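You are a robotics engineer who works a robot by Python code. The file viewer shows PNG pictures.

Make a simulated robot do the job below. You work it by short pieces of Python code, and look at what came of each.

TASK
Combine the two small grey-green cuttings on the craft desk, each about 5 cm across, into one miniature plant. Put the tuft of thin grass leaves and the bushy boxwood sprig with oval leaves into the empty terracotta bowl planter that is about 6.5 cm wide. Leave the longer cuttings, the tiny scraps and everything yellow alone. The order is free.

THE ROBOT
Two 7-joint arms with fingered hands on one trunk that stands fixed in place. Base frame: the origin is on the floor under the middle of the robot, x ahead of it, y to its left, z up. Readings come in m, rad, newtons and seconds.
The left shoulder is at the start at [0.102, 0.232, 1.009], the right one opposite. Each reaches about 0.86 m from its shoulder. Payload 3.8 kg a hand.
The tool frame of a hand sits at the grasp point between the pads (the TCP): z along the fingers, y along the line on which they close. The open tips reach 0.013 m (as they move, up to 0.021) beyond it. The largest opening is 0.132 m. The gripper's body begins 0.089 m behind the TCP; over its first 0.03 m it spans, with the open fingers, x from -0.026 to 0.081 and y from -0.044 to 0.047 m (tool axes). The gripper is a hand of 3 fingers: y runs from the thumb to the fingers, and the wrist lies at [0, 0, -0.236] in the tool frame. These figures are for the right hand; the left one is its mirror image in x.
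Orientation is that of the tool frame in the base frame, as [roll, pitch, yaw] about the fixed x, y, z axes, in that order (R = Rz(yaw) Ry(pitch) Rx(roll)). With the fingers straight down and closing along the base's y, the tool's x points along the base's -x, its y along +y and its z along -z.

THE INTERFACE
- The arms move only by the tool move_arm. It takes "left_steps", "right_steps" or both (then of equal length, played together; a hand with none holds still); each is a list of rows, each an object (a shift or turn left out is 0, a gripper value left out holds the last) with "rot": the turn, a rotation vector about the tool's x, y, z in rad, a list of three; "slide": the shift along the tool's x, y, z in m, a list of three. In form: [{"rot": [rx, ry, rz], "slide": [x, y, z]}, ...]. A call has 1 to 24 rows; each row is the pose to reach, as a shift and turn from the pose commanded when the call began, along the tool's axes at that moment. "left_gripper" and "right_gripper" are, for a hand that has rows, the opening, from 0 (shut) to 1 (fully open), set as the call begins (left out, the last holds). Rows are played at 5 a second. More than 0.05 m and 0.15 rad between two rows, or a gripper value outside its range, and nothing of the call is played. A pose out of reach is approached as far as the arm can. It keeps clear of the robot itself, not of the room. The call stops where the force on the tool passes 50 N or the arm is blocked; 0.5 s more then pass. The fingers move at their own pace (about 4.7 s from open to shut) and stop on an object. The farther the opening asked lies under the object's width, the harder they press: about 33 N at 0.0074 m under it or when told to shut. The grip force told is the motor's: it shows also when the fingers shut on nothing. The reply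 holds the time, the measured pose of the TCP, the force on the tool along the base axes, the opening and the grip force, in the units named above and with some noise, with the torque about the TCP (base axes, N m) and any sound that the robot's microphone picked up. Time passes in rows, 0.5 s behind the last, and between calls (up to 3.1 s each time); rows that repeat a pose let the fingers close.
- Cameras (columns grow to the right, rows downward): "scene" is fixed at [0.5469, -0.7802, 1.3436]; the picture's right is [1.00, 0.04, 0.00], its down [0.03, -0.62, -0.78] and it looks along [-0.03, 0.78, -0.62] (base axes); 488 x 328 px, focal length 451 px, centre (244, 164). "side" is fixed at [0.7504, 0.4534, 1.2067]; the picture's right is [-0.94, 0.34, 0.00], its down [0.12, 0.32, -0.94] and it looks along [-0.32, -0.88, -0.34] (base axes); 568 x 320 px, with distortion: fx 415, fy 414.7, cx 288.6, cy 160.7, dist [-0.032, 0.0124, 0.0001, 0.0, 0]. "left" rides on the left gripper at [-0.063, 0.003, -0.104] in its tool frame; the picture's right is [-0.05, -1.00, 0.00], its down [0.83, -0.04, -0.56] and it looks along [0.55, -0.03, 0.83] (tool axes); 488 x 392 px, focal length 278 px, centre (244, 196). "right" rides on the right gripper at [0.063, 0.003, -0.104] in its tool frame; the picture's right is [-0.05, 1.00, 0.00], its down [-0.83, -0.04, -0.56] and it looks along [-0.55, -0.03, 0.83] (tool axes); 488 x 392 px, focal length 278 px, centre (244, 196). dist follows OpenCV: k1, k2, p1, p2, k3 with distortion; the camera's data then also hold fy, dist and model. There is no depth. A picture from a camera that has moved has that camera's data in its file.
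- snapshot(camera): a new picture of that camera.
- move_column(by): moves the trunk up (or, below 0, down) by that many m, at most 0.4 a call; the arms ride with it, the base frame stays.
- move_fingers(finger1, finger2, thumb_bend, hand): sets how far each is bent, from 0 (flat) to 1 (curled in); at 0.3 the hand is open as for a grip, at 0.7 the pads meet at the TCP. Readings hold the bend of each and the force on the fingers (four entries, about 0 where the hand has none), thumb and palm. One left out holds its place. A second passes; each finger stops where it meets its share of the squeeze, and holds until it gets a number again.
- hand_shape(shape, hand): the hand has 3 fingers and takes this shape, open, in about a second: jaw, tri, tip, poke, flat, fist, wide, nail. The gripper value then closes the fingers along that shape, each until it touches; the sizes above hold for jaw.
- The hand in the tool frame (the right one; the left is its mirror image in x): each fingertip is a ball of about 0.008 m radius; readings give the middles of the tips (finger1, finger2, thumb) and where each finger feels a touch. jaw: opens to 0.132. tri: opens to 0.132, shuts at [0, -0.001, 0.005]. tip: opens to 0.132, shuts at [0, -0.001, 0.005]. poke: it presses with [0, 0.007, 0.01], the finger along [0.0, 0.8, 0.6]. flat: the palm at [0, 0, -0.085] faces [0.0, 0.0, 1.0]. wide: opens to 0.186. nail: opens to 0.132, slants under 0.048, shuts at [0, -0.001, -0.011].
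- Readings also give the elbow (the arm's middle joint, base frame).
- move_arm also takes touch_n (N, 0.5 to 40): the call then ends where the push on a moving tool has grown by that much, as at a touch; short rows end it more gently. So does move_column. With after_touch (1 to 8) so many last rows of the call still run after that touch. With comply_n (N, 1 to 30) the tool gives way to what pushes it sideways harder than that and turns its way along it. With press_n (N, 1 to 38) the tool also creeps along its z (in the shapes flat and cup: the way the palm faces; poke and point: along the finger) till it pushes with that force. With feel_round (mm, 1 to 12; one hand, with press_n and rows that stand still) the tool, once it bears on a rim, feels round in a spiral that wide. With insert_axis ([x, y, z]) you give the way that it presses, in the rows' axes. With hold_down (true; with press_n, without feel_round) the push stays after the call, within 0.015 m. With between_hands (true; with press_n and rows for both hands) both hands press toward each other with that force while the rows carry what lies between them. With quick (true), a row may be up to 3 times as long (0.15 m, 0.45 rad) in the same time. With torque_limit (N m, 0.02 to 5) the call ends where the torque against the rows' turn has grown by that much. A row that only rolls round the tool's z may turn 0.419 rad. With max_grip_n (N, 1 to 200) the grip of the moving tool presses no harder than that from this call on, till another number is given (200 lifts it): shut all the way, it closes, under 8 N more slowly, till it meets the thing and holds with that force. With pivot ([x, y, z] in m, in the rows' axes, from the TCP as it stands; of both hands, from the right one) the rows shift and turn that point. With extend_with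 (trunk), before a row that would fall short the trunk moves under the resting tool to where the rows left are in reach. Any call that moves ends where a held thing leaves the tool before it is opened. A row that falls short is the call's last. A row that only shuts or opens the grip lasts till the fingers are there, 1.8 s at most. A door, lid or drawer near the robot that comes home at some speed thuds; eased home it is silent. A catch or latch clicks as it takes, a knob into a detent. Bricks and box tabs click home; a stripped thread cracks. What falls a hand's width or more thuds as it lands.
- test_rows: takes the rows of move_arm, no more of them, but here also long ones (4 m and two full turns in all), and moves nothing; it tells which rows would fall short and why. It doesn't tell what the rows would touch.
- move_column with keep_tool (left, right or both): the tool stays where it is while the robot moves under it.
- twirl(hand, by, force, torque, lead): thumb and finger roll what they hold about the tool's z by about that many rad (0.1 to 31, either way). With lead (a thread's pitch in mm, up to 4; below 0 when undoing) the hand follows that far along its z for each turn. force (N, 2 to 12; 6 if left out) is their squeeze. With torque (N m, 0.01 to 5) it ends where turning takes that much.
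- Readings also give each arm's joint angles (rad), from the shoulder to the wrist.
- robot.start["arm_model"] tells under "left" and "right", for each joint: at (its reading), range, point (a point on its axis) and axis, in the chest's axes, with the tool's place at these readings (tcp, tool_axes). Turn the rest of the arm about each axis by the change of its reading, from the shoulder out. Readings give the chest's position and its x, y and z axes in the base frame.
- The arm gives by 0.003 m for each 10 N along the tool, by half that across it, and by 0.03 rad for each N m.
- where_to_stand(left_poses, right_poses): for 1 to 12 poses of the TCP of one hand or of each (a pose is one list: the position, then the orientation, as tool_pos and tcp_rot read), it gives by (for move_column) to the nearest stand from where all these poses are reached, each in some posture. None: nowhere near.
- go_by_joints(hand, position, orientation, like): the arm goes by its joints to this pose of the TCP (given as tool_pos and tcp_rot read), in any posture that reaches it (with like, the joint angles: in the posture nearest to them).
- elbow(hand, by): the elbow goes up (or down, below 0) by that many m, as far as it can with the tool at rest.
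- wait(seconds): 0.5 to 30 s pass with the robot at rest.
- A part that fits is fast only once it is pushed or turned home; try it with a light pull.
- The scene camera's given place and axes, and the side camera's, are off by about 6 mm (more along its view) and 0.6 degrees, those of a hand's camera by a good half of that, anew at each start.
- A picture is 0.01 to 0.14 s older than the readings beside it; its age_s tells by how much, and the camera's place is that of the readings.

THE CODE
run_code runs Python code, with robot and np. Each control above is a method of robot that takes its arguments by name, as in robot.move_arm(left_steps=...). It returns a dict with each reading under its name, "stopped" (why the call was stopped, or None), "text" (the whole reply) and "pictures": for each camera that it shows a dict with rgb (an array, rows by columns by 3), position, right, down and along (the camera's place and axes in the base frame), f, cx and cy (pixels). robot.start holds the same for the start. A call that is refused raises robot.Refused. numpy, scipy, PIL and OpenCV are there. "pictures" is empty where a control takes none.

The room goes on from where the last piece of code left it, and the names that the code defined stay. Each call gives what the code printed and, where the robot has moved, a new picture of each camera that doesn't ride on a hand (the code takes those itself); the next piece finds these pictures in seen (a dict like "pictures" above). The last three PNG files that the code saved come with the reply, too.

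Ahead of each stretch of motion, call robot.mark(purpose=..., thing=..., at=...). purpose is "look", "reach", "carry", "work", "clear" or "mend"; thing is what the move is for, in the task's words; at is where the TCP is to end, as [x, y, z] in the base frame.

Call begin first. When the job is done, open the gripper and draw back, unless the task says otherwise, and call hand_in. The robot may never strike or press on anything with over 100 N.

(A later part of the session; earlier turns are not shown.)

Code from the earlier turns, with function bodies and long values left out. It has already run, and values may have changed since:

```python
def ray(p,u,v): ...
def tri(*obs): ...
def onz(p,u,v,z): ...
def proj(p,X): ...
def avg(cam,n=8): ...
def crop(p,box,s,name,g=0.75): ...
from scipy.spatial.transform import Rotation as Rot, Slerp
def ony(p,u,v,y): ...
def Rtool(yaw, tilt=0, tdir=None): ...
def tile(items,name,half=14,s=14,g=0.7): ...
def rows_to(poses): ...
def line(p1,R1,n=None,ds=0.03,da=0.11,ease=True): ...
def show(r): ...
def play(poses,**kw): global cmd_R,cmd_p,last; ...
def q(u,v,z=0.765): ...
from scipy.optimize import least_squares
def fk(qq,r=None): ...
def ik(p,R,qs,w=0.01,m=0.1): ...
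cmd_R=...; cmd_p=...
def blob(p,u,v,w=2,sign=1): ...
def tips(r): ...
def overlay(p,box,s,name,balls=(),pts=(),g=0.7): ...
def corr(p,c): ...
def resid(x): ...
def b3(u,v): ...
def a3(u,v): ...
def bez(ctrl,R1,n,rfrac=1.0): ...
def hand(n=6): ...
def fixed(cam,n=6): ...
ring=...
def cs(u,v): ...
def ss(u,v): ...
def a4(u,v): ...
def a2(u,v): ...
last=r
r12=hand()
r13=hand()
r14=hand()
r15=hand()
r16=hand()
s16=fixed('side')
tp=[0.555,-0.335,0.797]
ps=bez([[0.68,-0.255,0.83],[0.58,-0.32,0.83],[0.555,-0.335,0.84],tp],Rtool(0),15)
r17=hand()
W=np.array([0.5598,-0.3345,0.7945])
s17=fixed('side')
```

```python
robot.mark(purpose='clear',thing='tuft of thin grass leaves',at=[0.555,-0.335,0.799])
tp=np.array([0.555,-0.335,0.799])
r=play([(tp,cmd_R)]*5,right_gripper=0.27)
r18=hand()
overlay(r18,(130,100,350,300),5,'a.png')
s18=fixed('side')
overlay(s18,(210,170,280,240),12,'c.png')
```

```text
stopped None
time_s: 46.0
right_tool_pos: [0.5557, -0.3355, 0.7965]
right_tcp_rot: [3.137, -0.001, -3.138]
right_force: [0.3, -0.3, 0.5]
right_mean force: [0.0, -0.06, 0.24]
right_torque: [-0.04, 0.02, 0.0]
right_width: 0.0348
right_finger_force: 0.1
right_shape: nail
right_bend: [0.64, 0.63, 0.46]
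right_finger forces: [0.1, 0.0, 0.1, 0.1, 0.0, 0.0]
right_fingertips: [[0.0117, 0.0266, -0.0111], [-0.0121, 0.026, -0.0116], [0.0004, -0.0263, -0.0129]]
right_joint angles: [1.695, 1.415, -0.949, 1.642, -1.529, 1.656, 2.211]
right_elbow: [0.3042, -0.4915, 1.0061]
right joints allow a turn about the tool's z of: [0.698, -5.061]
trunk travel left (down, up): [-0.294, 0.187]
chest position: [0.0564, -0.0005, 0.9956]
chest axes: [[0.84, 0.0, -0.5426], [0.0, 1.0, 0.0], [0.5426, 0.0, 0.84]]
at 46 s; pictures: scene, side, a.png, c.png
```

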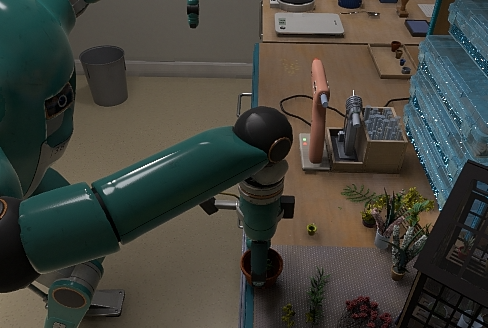

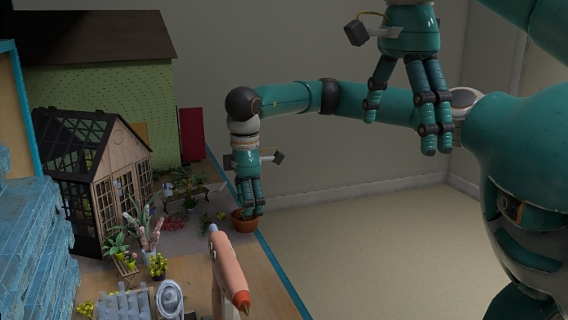

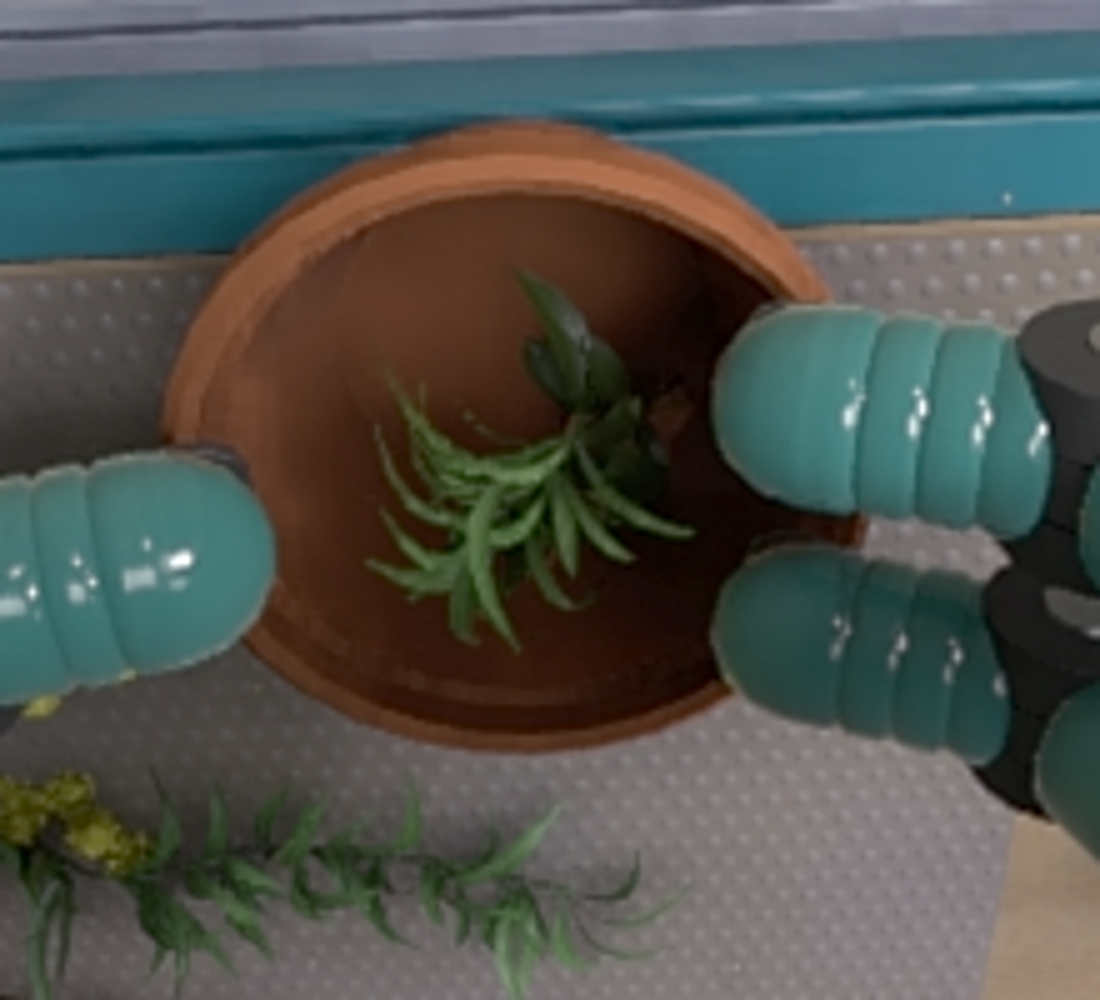

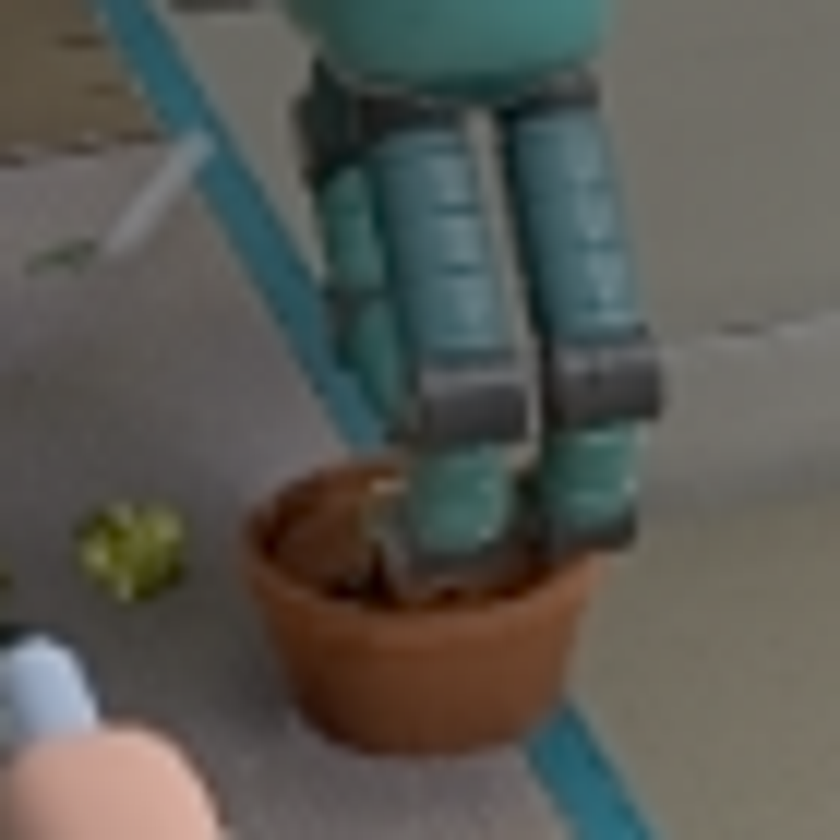

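```python
# rigid model of the tuft from the three pictures taken while it lay on the desk
def f12(u,v):return (r12,180+u/8,110+v/8)
def f13(u,v):return (r13,100+u/4,100+v/4)
def f14(u,v):return (r14,100+u/4,100+v/4)
TM={}
for n,o in dict(stem=[(496,247),(554,197),(549,322)],left=[(195,346),(395,247),(364,381)],right=[(692,331),(662,241),(679,375)],leaf=[(607,545),(614,355),(624,509)],far=[(499,708),(557,444),(555,607)],far2=[(398,675),(501,429),(486,597)],left2=[(272,430),(424,287),(394,436)],left3=[(288,558),(443,365),(416,521)],r2=[(634,445),(629,301),(642,442)],r3=[(582,477),(600,323),(606,469)]).items():
    TM[n],e=tri(f12(*o[0]),f13(*o[1]),f14(*o[2]));print(n,TM[n],e)
overlay(r18,(190,145,280,240),11,'a.png',g=0.55)
c18=fixed('scene',12);s18=fixed('side',12)
overlay(c18,(230,230,295,300),13,'b.png',g=0.5)
overlay(s18,(222,195,268,240),20,'c.png',g=0.5)
```

```text
stem [ 0.6792 -0.2465  0.7689] [0.0002, 0.0001, 0.0001]
left [ 0.6866 -0.2669  0.7663] [0.0006, 0.0005, 0.0005]
right [ 0.6851 -0.2339  0.7703] [0.0002, 0.0003, 0.0002]
leaf [ 0.6987 -0.2401  0.7745] [0.0004, 0.0004, 0.0]
far [ 0.7118 -0.248   0.7752] [0.0004, 0.0004, 0.0]
far2 [ 0.7053 -0.2546  0.7797] [0.0003, 0.0002, 0.0001]
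left2 [ 0.687  -0.2619  0.7761] [0.0009, 0.0007, 0.0003]
left3 [ 0.698  -0.2614  0.7757] [0.0003, 0.0003, 0.0]
r2 [ 0.6939 -0.2379  0.7696] [0.0004, 0.0004, 0.0]
r3 [ 0.6943 -0.2416  0.7732] [0.0002, 0.0001, 0.0001]
at 46 s; pictures: a.png, b.png, c.png
```

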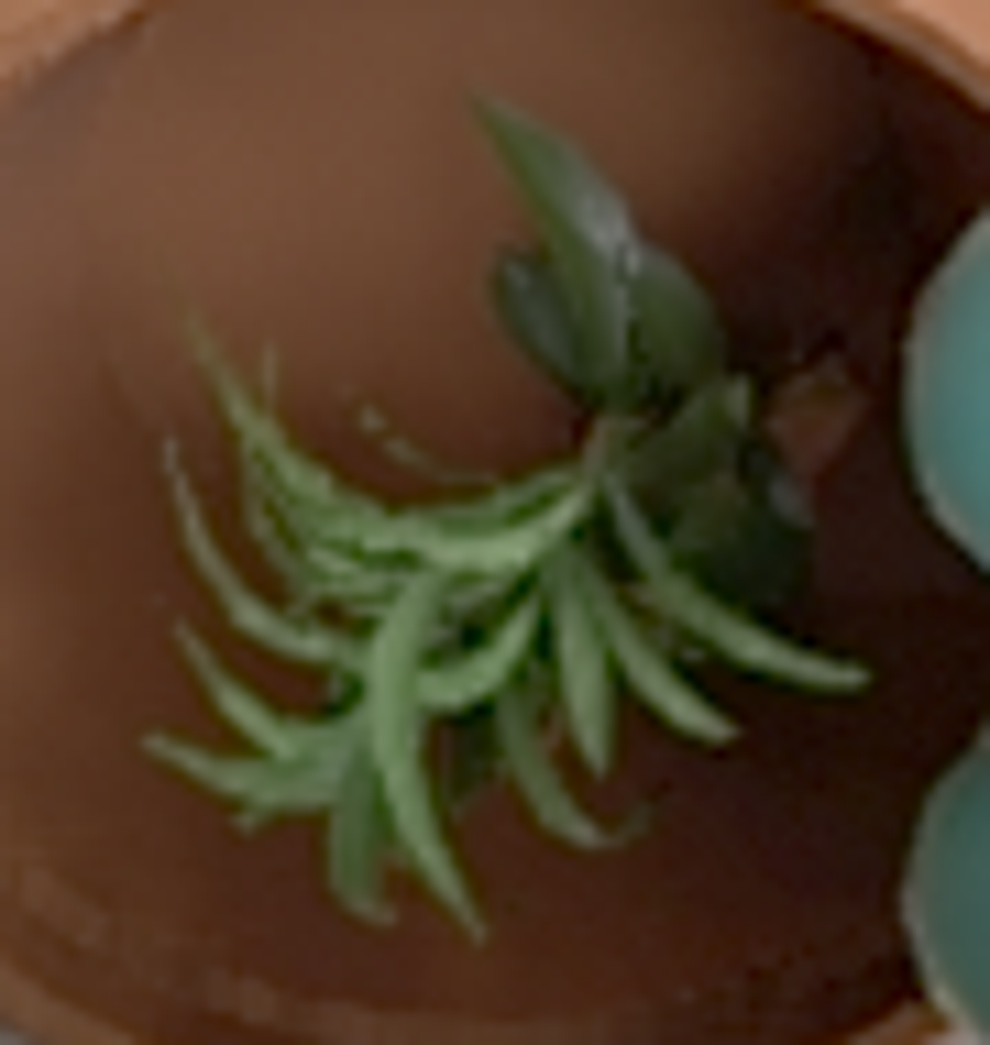

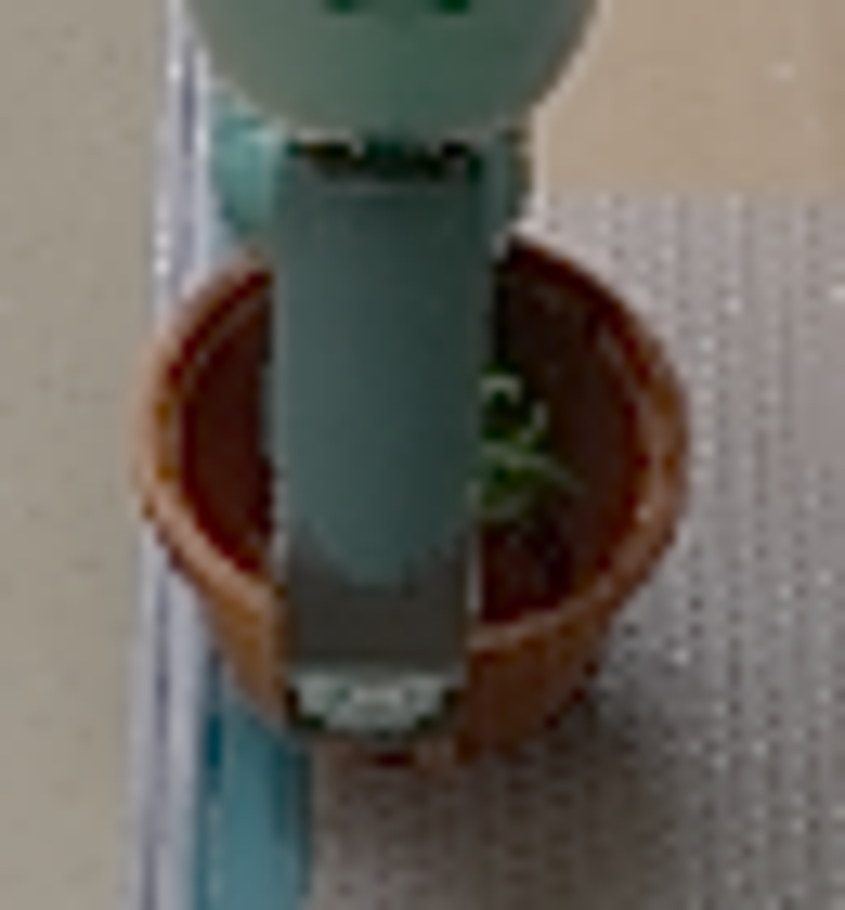

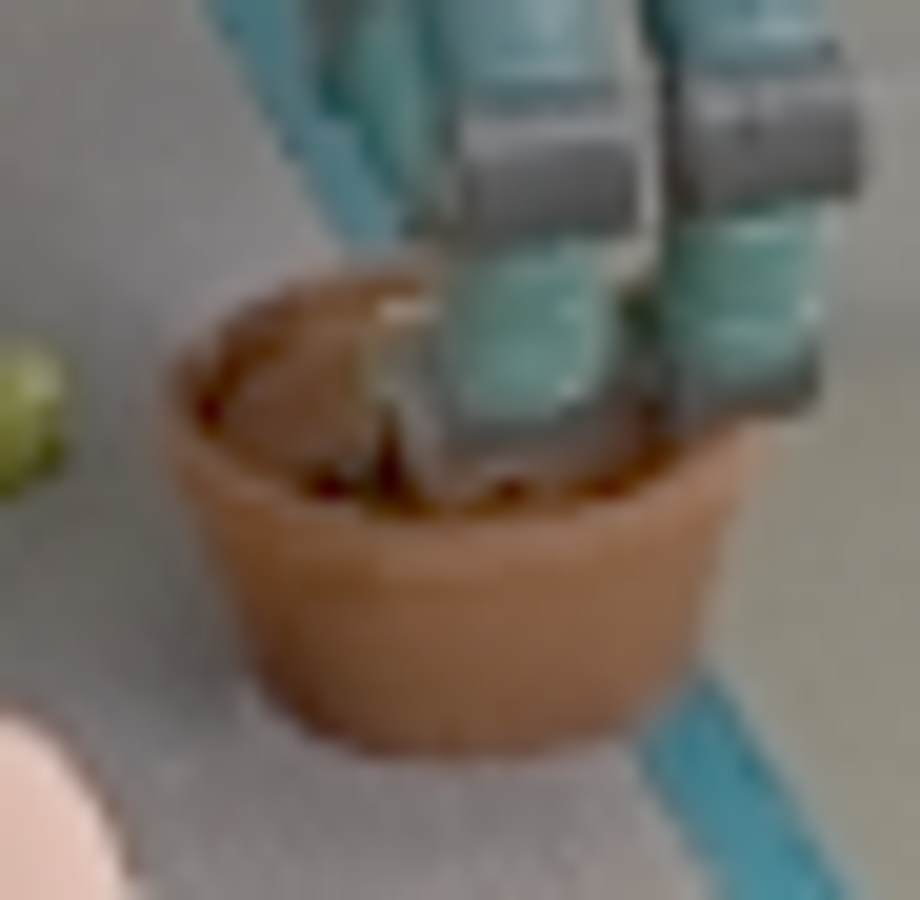

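```python
ob=dict(stem=(606,420),left=(185,305),right=(870,680),leaf=(482,942),r2=(738,735),r3=(600,778),left2=(168,437),left3=(178,620),far2=(142,741),far=(392,917))
ks=list(ob);Mx=np.array([TM[k] for k in ks]);mc=Mx.mean(0)
def fitpose(p,uv,x0):
    def f(x):
        Y=Rot.from_rotvec(x[3:]).apply(Mx-mc)+x[:3]
        return np.concatenate([proj(p,y)-u for y,u in zip(Y,uv)])
    return least_squares(f,x0,loss='soft_l1',x_scale=[.01]*3+[1]*3)
uv=[np.array([190+ob[k][0]/11,145+ob[k][1]/11]) for k in ks]
for rv in ([0.5,0.5,0],[0,0,0],[-0.5,-0.5,0]):
    s=fitpose(r18,uv,np.r_[0.56,-0.335,0.79,rv]);print(s.x,np.abs(s.fun).round(1))
s=fitpose(r18,uv,np.r_[0.56,-0.335,0.79,0.5,0.5,0])
for k,y in zip(ks,Rot.from_rotvec(s.x[3:]).apply(Mx-mc)+s.x[:3]):print(k,y)
r19=hand()
overlay(r19,(130,100,350,300),5,'a.png',g=0.55)
print(np.abs(r19['rgb']-r18['rgb'])[145:240,190:280].mean())
```

```text
[ 0.561  -0.3371  0.7978  0.4882  0.2937 -0.3104] [ 1.   0.3  1.   4.9  2.   0.7 10.5  7.8  1.6  0.7  0.1  1.4  0.4  2.5
  1.8  0.3  7.6  9.8  0.3  0.4]
[ 0.561  -0.3371  0.7978  0.4882  0.2937 -0.3104] [ 1.   0.3  1.   4.9  2.   0.7 10.5  7.8  1.6  0.7  0.1  1.4  0.4  2.5
  1.8  0.3  7.6  9.8  0.3  0.4]
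[ 0.561  -0.3371  0.7978  0.4882  0.2937 -0.3104] [ 1.   0.3  1.   4.9  2.   0.7 10.5  7.8  1.6  0.7  0.1  1.4  0.4  2.5
  1.8  0.3  7.6  9.8  0.3  0.4]
stem [ 0.5477 -0.3295  0.8007]
left [ 0.5467 -0.3469  0.7876]
right [ 0.5579 -0.321   0.805 ]
leaf [ 0.5689 -0.3312  0.8013]
r2 [ 0.5643 -0.3259  0.7997]
r3 [ 0.5641 -0.3309  0.8011]
left2 [ 0.5508 -0.3477  0.7978]
left3 [ 0.5609 -0.3496  0.7938]
far2 [ 0.5708 -0.3474  0.7975]
far [ 0.5782 -0.3411  0.794 ]
0.43571150097465877
at 46 s; pictures: a.png
```

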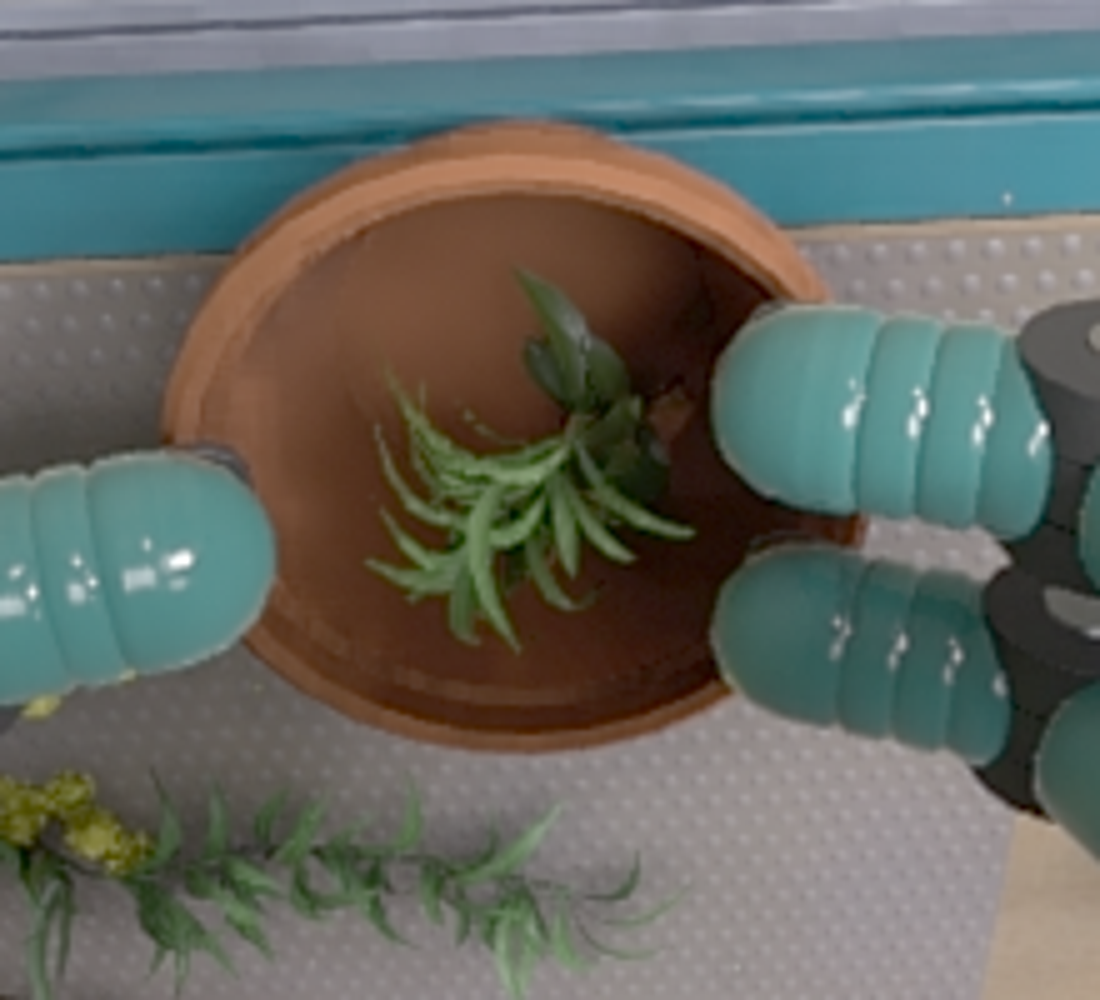

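```python
tp=cmd_p+np.array([-0.003,-0.020,-0.001])
robot.mark(purpose='mend',thing='tuft of thin grass leaves',at=[0.5525,-0.3555,0.7955])
r=play(line(tp,cmd_R,n=7),touch_n=2.5)
r20=hand()
overlay(r20,(160,100,380,300),5,'a.png',g=0.55)
c20=fixed('scene',12);s20=fixed('side',12)
overlay(c20,(230,230,295,300),13,'b.png',g=0.5)
overlay(s20,(222,195,268,240),20,'c.png',g=0.5)
```

```text
stopped None
time_s: 47.7
right_tool_pos: [0.5542, -0.356, 0.7959]
right_tcp_rot: [3.137, -0.001, -3.138]
right_force: [0.3, -0.1, 1.0]
right_torque: [0.01, -0.02, -0.05]
right_width: 0.0353
right_finger_force: 0.1
right_shape: nail
right_bend: [0.64, 0.63, 0.46]
right_finger forces: [0.0, 0.1, 0.0, 0.1, 0.1, 0.0]
right_fingertips: [[0.0117, 0.0266, -0.0111], [-0.0121, 0.026, -0.0116], [0.0004, -0.0263, -0.0129]]
right_joint angles: [1.672, 1.452, -0.942, 1.63, -1.52, 1.644, 2.162]
right_elbow: [0.2924, -0.501, 1.009]
right joints allow a turn about the tool's z of: [0.698, -5.061]
trunk travel left (down, up): [-0.294, 0.187]
chest position: [0.0564, -0.0005, 0.9956]
chest axes: [[0.84, 0.0, -0.5426], [0.0, 1.0, 0.0], [0.5426, 0.0, 0.84]]
at 48 s; pictures: scene, side, a.png, b.png, c.png
```

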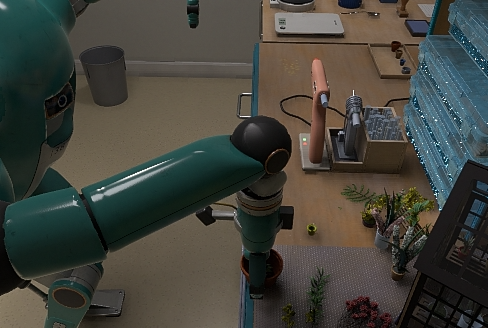

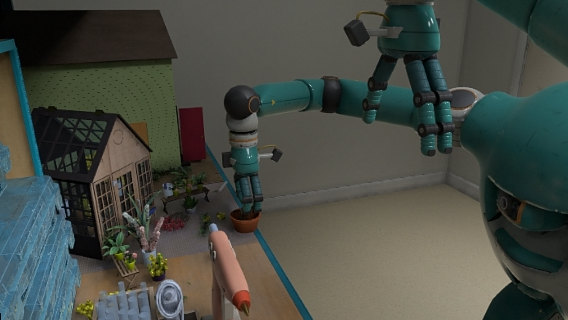

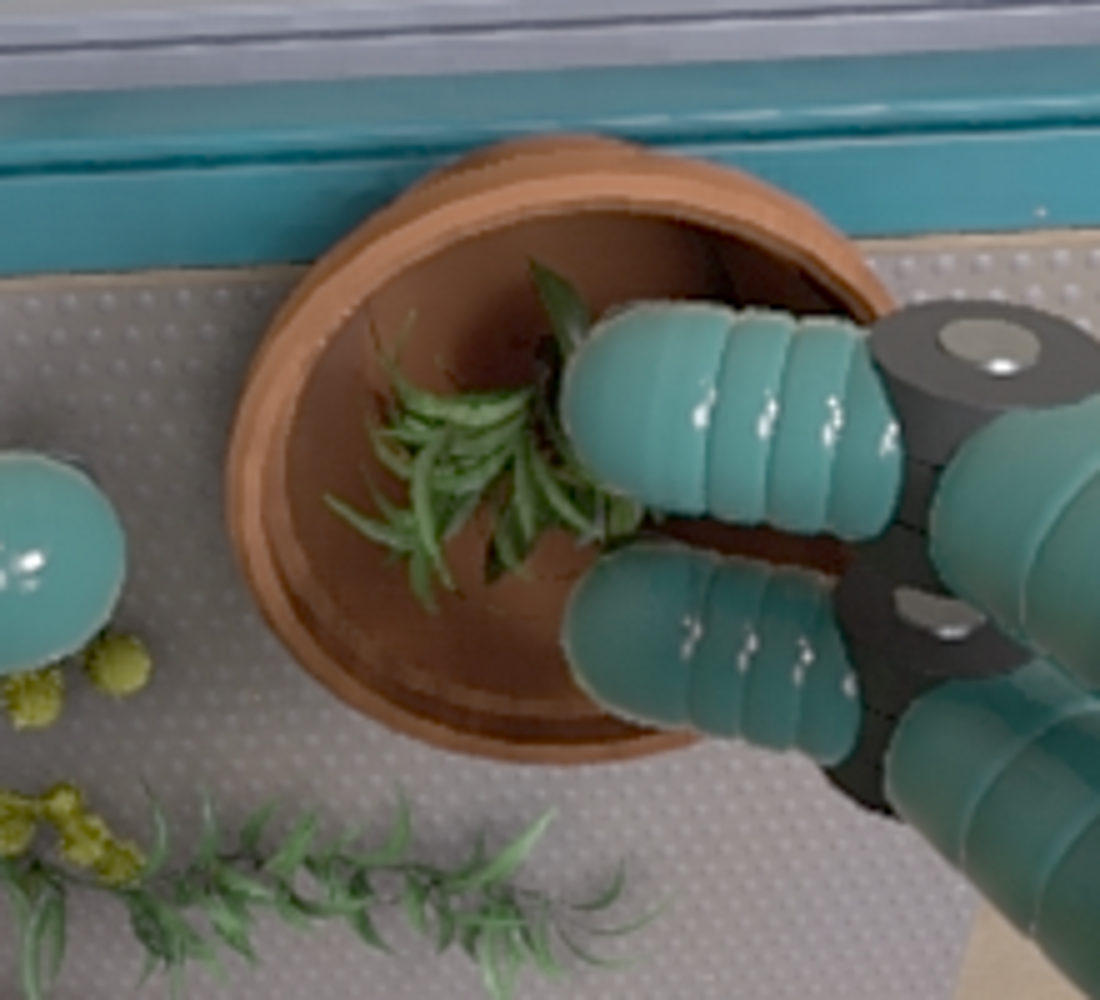

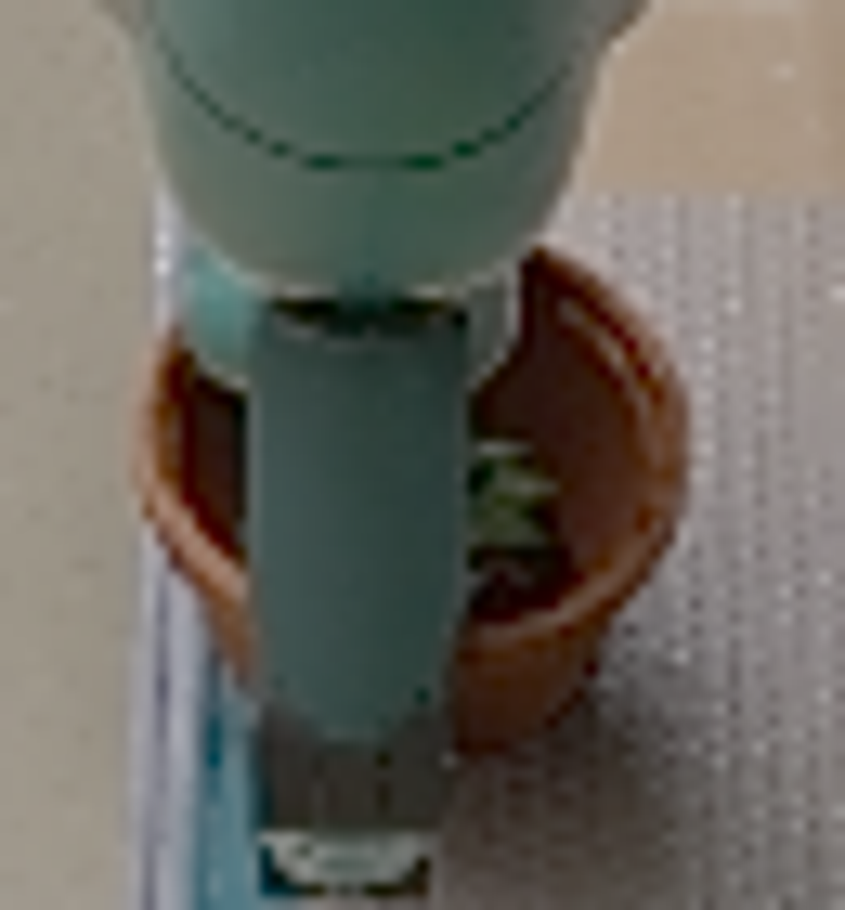

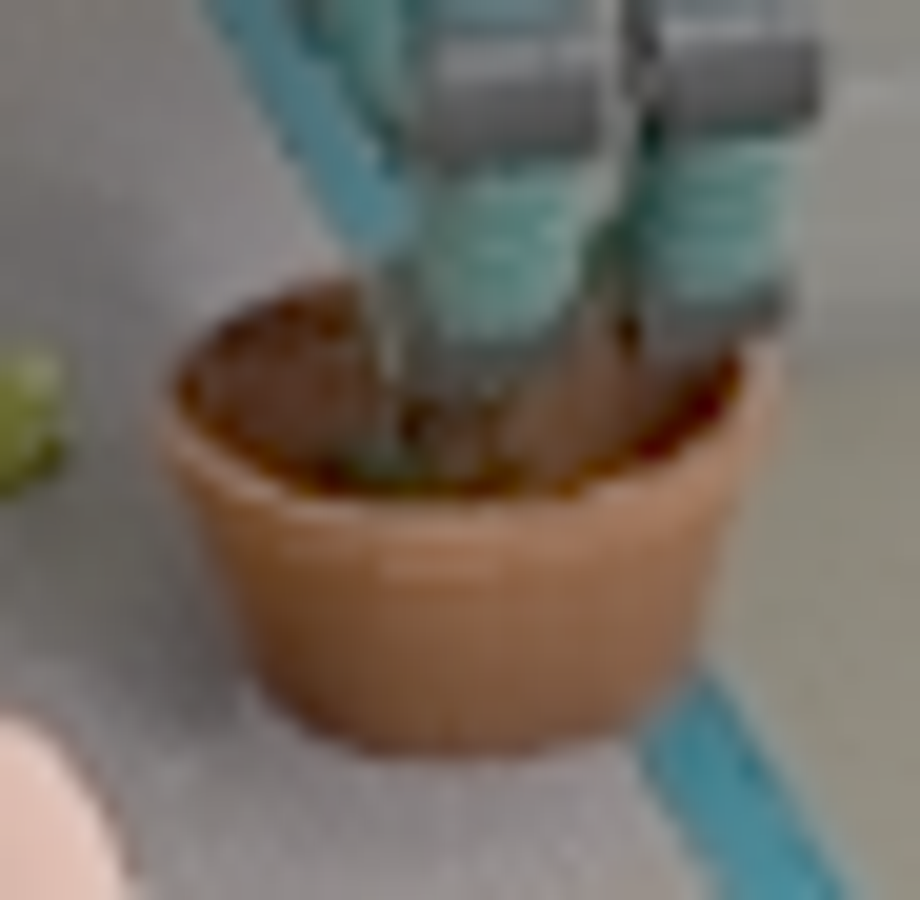

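```python
ob=dict(stem=(548,370),left=(372,312),leaf=(452,592),r2=(598,542),r3=(530,545),far2=(325,498),far=(435,612),left3=(365,470))
ks=list(ob);Mx=np.array([TM[k] for k in ks])
uv=[np.array([160+ob[k][0]/5,100+ob[k][1]/5]) for k in ks]
s=fitpose(r20,uv,np.r_[0.56,-0.34,0.785,0.5,0.3,-0.3]);print(s.x,np.abs(s.fun).round(1))
for z in (0.775,0.78,0.785,0.79,0.795):
    X=onz(r20,160+435/5,100+612/5,z);Y=onz(r20,160+470/5,100+460/5,z)
    print(z,X,(proj(c20,X)-230)*13,Y,(proj(c20,Y)-230)*13,(proj(s20,Y)-[222,195])*20)
```

```text
[ 0.5592 -0.3467  0.7927  0.6549  0.2381 -0.2817] [ 0.1  2.3  0.8  1.1 14.6  0.9  2.8  0.3  0.3  0.3  7.7 14.7  0.3  1.1
  4.1  0.9]
0.775 [ 0.5878 -0.3503  0.775 ] [641.6733 646.8476] [ 0.567  -0.3457  0.775 ] [464.9096 609.7595] [385.8643 501.0799]
0.78 [ 0.5837 -0.3503  0.78  ] [608.9614 619.0941] [ 0.5637 -0.3459  0.78  ] [438.6527 583.4794] [412.4555 455.1858]
0.785 [ 0.5796 -0.3502  0.785 ] [575.9649 591.0993] [ 0.5604 -0.346   0.785 ] [412.1562 556.9596] [439.0829 409.2304]
0.79 [ 0.5755 -0.3502  0.79  ] [542.6804 562.86  ] [ 0.5572 -0.3461  0.79  ] [385.417  530.1967] [465.7463 363.2139]
0.795 [ 0.5714 -0.3501  0.795 ] [509.1039 534.373 ] [ 0.5539 -0.3463  0.795 ] [358.4316 503.1875] [492.4457 317.1365]
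at 48 s; pictures: none, as the robot has not moved
```

```python
tp=np.array([0.548,-0.345,0.86])
robot.mark(purpose='clear',thing='terracotta bowl planter',at=tp.tolist())
r=play(bez([cmd_p+[0,0,0.04],tp],cmd_R,7))
r21=hand()
overlay(r21,(180,60,330,210),7,'a.png',g=0.55)
c21=fixed('scene',12);s21=fixed('side',12)
overlay(c21,(230,230,295,300),13,'b.png',g=0.5)
overlay(s21,(222,195,268,240),20,'c.png',g=0.5)
```

```text
stopped None
time_s: 49.8
right_tool_pos: [0.5501, -0.3451, 0.858]
right_tcp_rot: [3.137, 0.001, -3.138]
right_force: [-0.9, 0.3, -0.5]
right_torque: [-0.02, 0.0, 0.01]
right_width: 0.0353
right_finger_force: 0.1
right_shape: nail
right_bend: [0.64, 0.63, 0.46]
right_finger forces: [0.1, 0.0, 0.0, 0.0, 0.0, 0.0]
right_fingertips: [[0.0117, 0.0266, -0.0111], [-0.0121, 0.026, -0.0116], [0.0004, -0.0263, -0.0129]]
right_joint angles: [1.785, 1.449, -0.899, 1.618, -1.475, 1.787, 2.192]
right_elbow: [0.2961, -0.4921, 1.0268]
right joints allow a turn about the tool's z of: [0.698, -5.061]
trunk travel left (down, up): [-0.294, 0.187]
chest position: [0.0564, -0.0005, 0.9956]
chest axes: [[0.84, 0.0, -0.5426], [0.0, 1.0, 0.0], [0.5426, 0.0, 0.84]]
at 50 s; pictures: scene, side, a.png, b.png, c.png
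```

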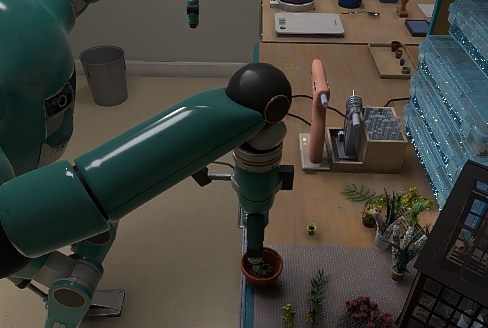

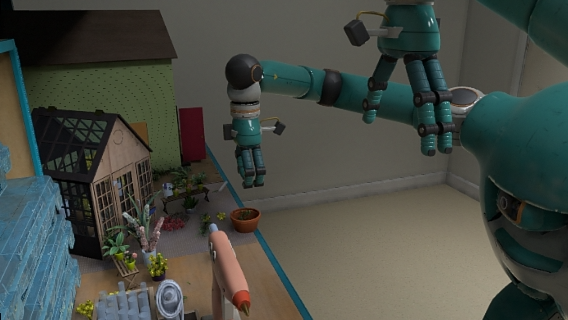

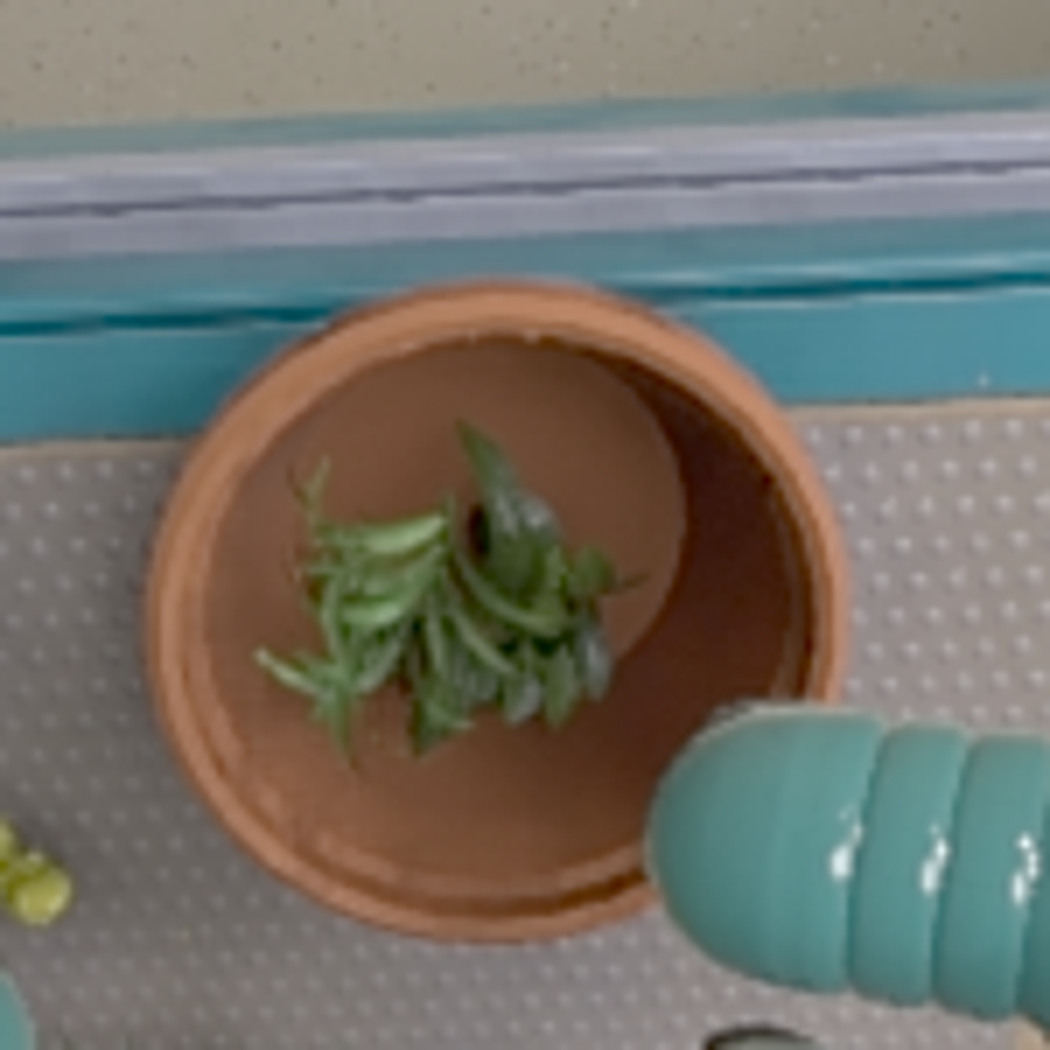

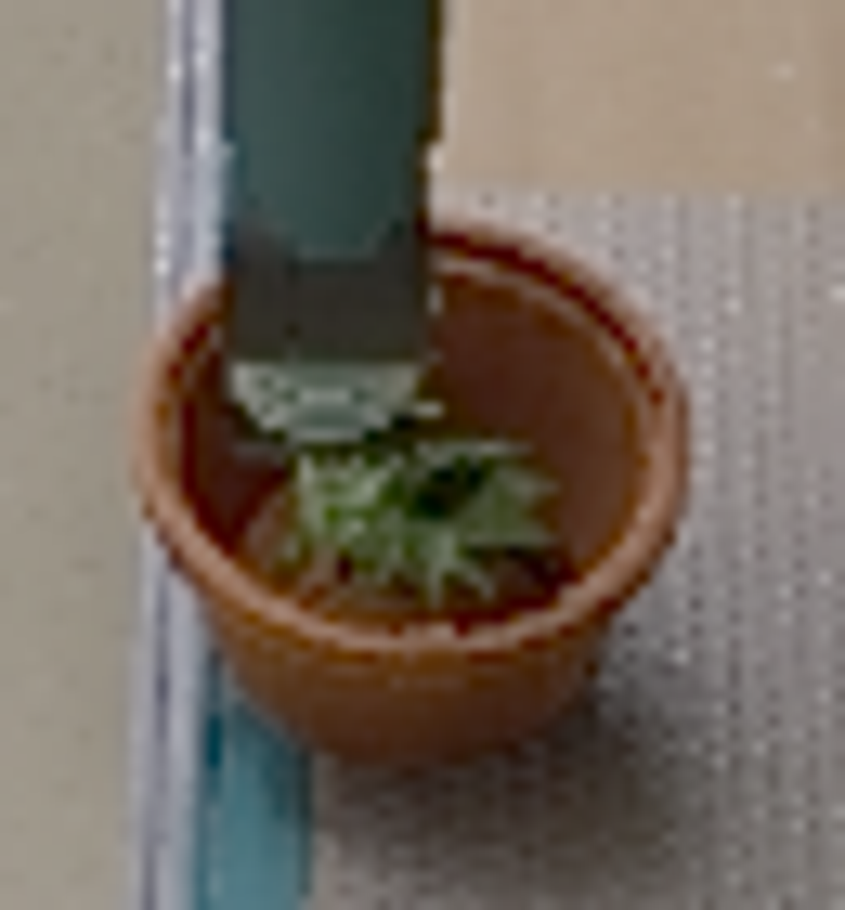

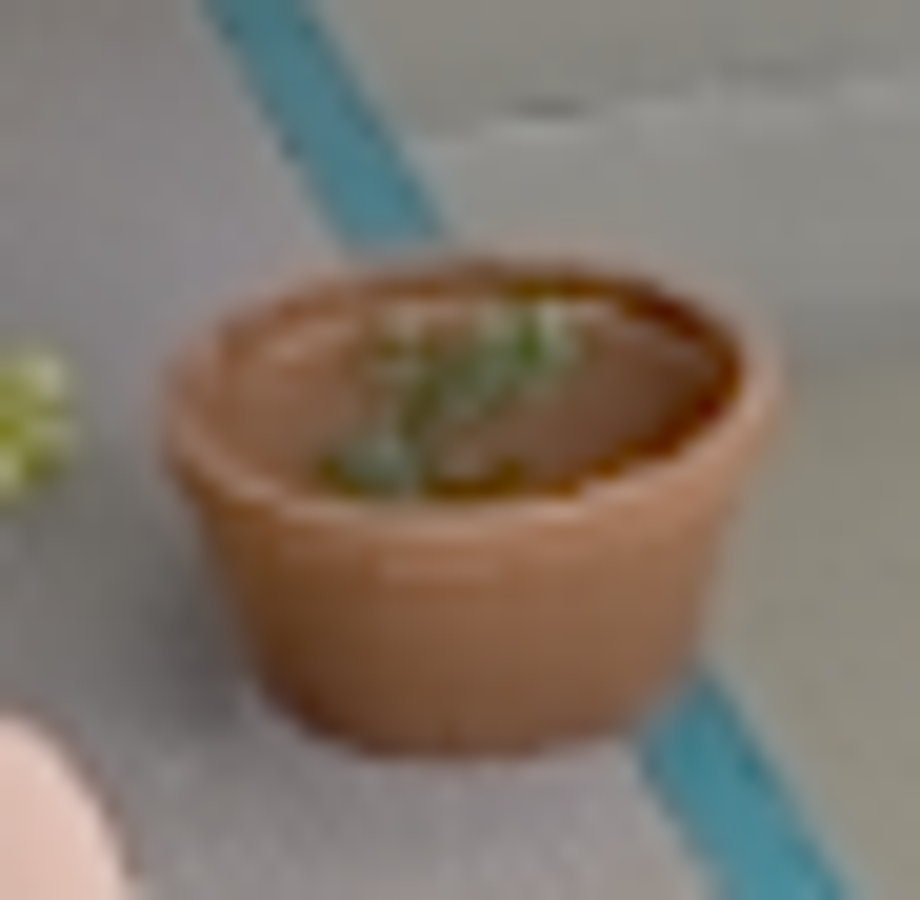

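```python
def g21(u,v):return (r21,180+u/7,60+v/7)
def g20(u,v):return (r20,160+u/5,100+v/5)
def gc(u,v):return (c21,230+u/13,230+v/13)
def gs(u,v):return (s21,222+u/20,195+v/20)
print('tuft',tri(g21(390,600),gc(400,505),gs(470,372),g20(470,460)))
print('rim',tri(g21(500,632),gc(415,438),gs(472,393)))
print('far2',tri(g21(258,652),g20(325,498)))
print('left',tri(g21(327,458),g20(414,312)))
print('stem',tri(g21(450,497),g20(548,370)))
print('far',tri(g21(352,765),g20(435,612)))
print('sprig tip',tri(g21(460,422),g20(530,260)))
```

```text
tuft (array([ 0.557 , -0.3447,  0.79  ]), [0.0021, 0.0025, 0.0003, 0.0015])
rim (array([ 0.5593, -0.3344,  0.7919]), [0.0015, 0.0013, 0.0005])
far2 (array([ 0.5576, -0.3585,  0.7944]), [0.0013, 0.0013])
left (array([ 0.5405, -0.3501,  0.791 ]), [0.0006, 0.0006])
stem (array([ 0.541 , -0.3392,  0.8011]), [0.0008, 0.0008])
far (array([ 0.5667, -0.3495,  0.8005]), [0.0006, 0.0006])
sprig tip (array([ 0.5443, -0.3382,  0.7727]), [0.001, 0.001])
at 50 s; pictures: none, as the robot has not moved
```

```python
off=cmd_p-np.array(last['right_tool_pos']);print(off)
tp=np.array([0.555,-0.2716,0.828])
robot.mark(purpose='mend',thing='tuft of thin grass leaves',at=[0.555,-0.2716,0.795])
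ps=line(tp+off,cmd_R,n=10)
r=play(ps,right_gripper=1.0)
r22=hand();bl=[(t,0.008) for t in tips(last)];print(tips(last))
overlay(r22,(0,60,220,260),5,'a.png',bl,g=0.55)
c22=fixed('scene',8);s22=fixed('side',8)
overlay(c22,(230,230,295,300),13,'b.png',g=0.5)
overlay(s22,(215,180,285,240),14,'c.png',g=0.5)
```

```text
[-0.0021  0.0001  0.002 ]
stopped None
time_s: 52.2
right_tool_pos: [0.5522, -0.2723, 0.829]
right_tcp_rot: [3.136, 0.001, -3.137]
right_force: [0.2, -0.9, -0.7]
right_torque: [0.01, -0.01, -0.01]
right_width: 0.1309
right_finger_force: 0.1
right_shape: nail
right_bend: [0.3, 0.3, 0.31]
right_finger forces: [0.0, 0.0, 0.1, 0.1, 0.1, 0.0]
right_fingertips: [[0.0118, 0.0735, 0.005], [-0.012, 0.0742, 0.0047], [0.0008, -0.0756, 0.0036]]
right_joint angles: [1.801, 1.307, -0.951, 1.684, -1.518, 1.745, 2.377]
right_elbow: [0.3307, -0.4683, 1.01]
right joints allow a turn about the tool's z of: [0.524, -5.236]
trunk travel left (down, up): [-0.294, 0.187]
chest position: [0.0553, 0.0004, 0.9978]
chest axes: [[0.8414, -0.0001, -0.5404], [0.0, 1.0, -0.0001], [0.5404, 0.0, 0.8414]]
[[ 0.5401 -0.1988  0.8244]
 [ 0.5639 -0.198   0.8247]
 [ 0.5518 -0.3479  0.825 ]]
at 52 s; pictures: scene, side, a.png, b.png, c.png
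```

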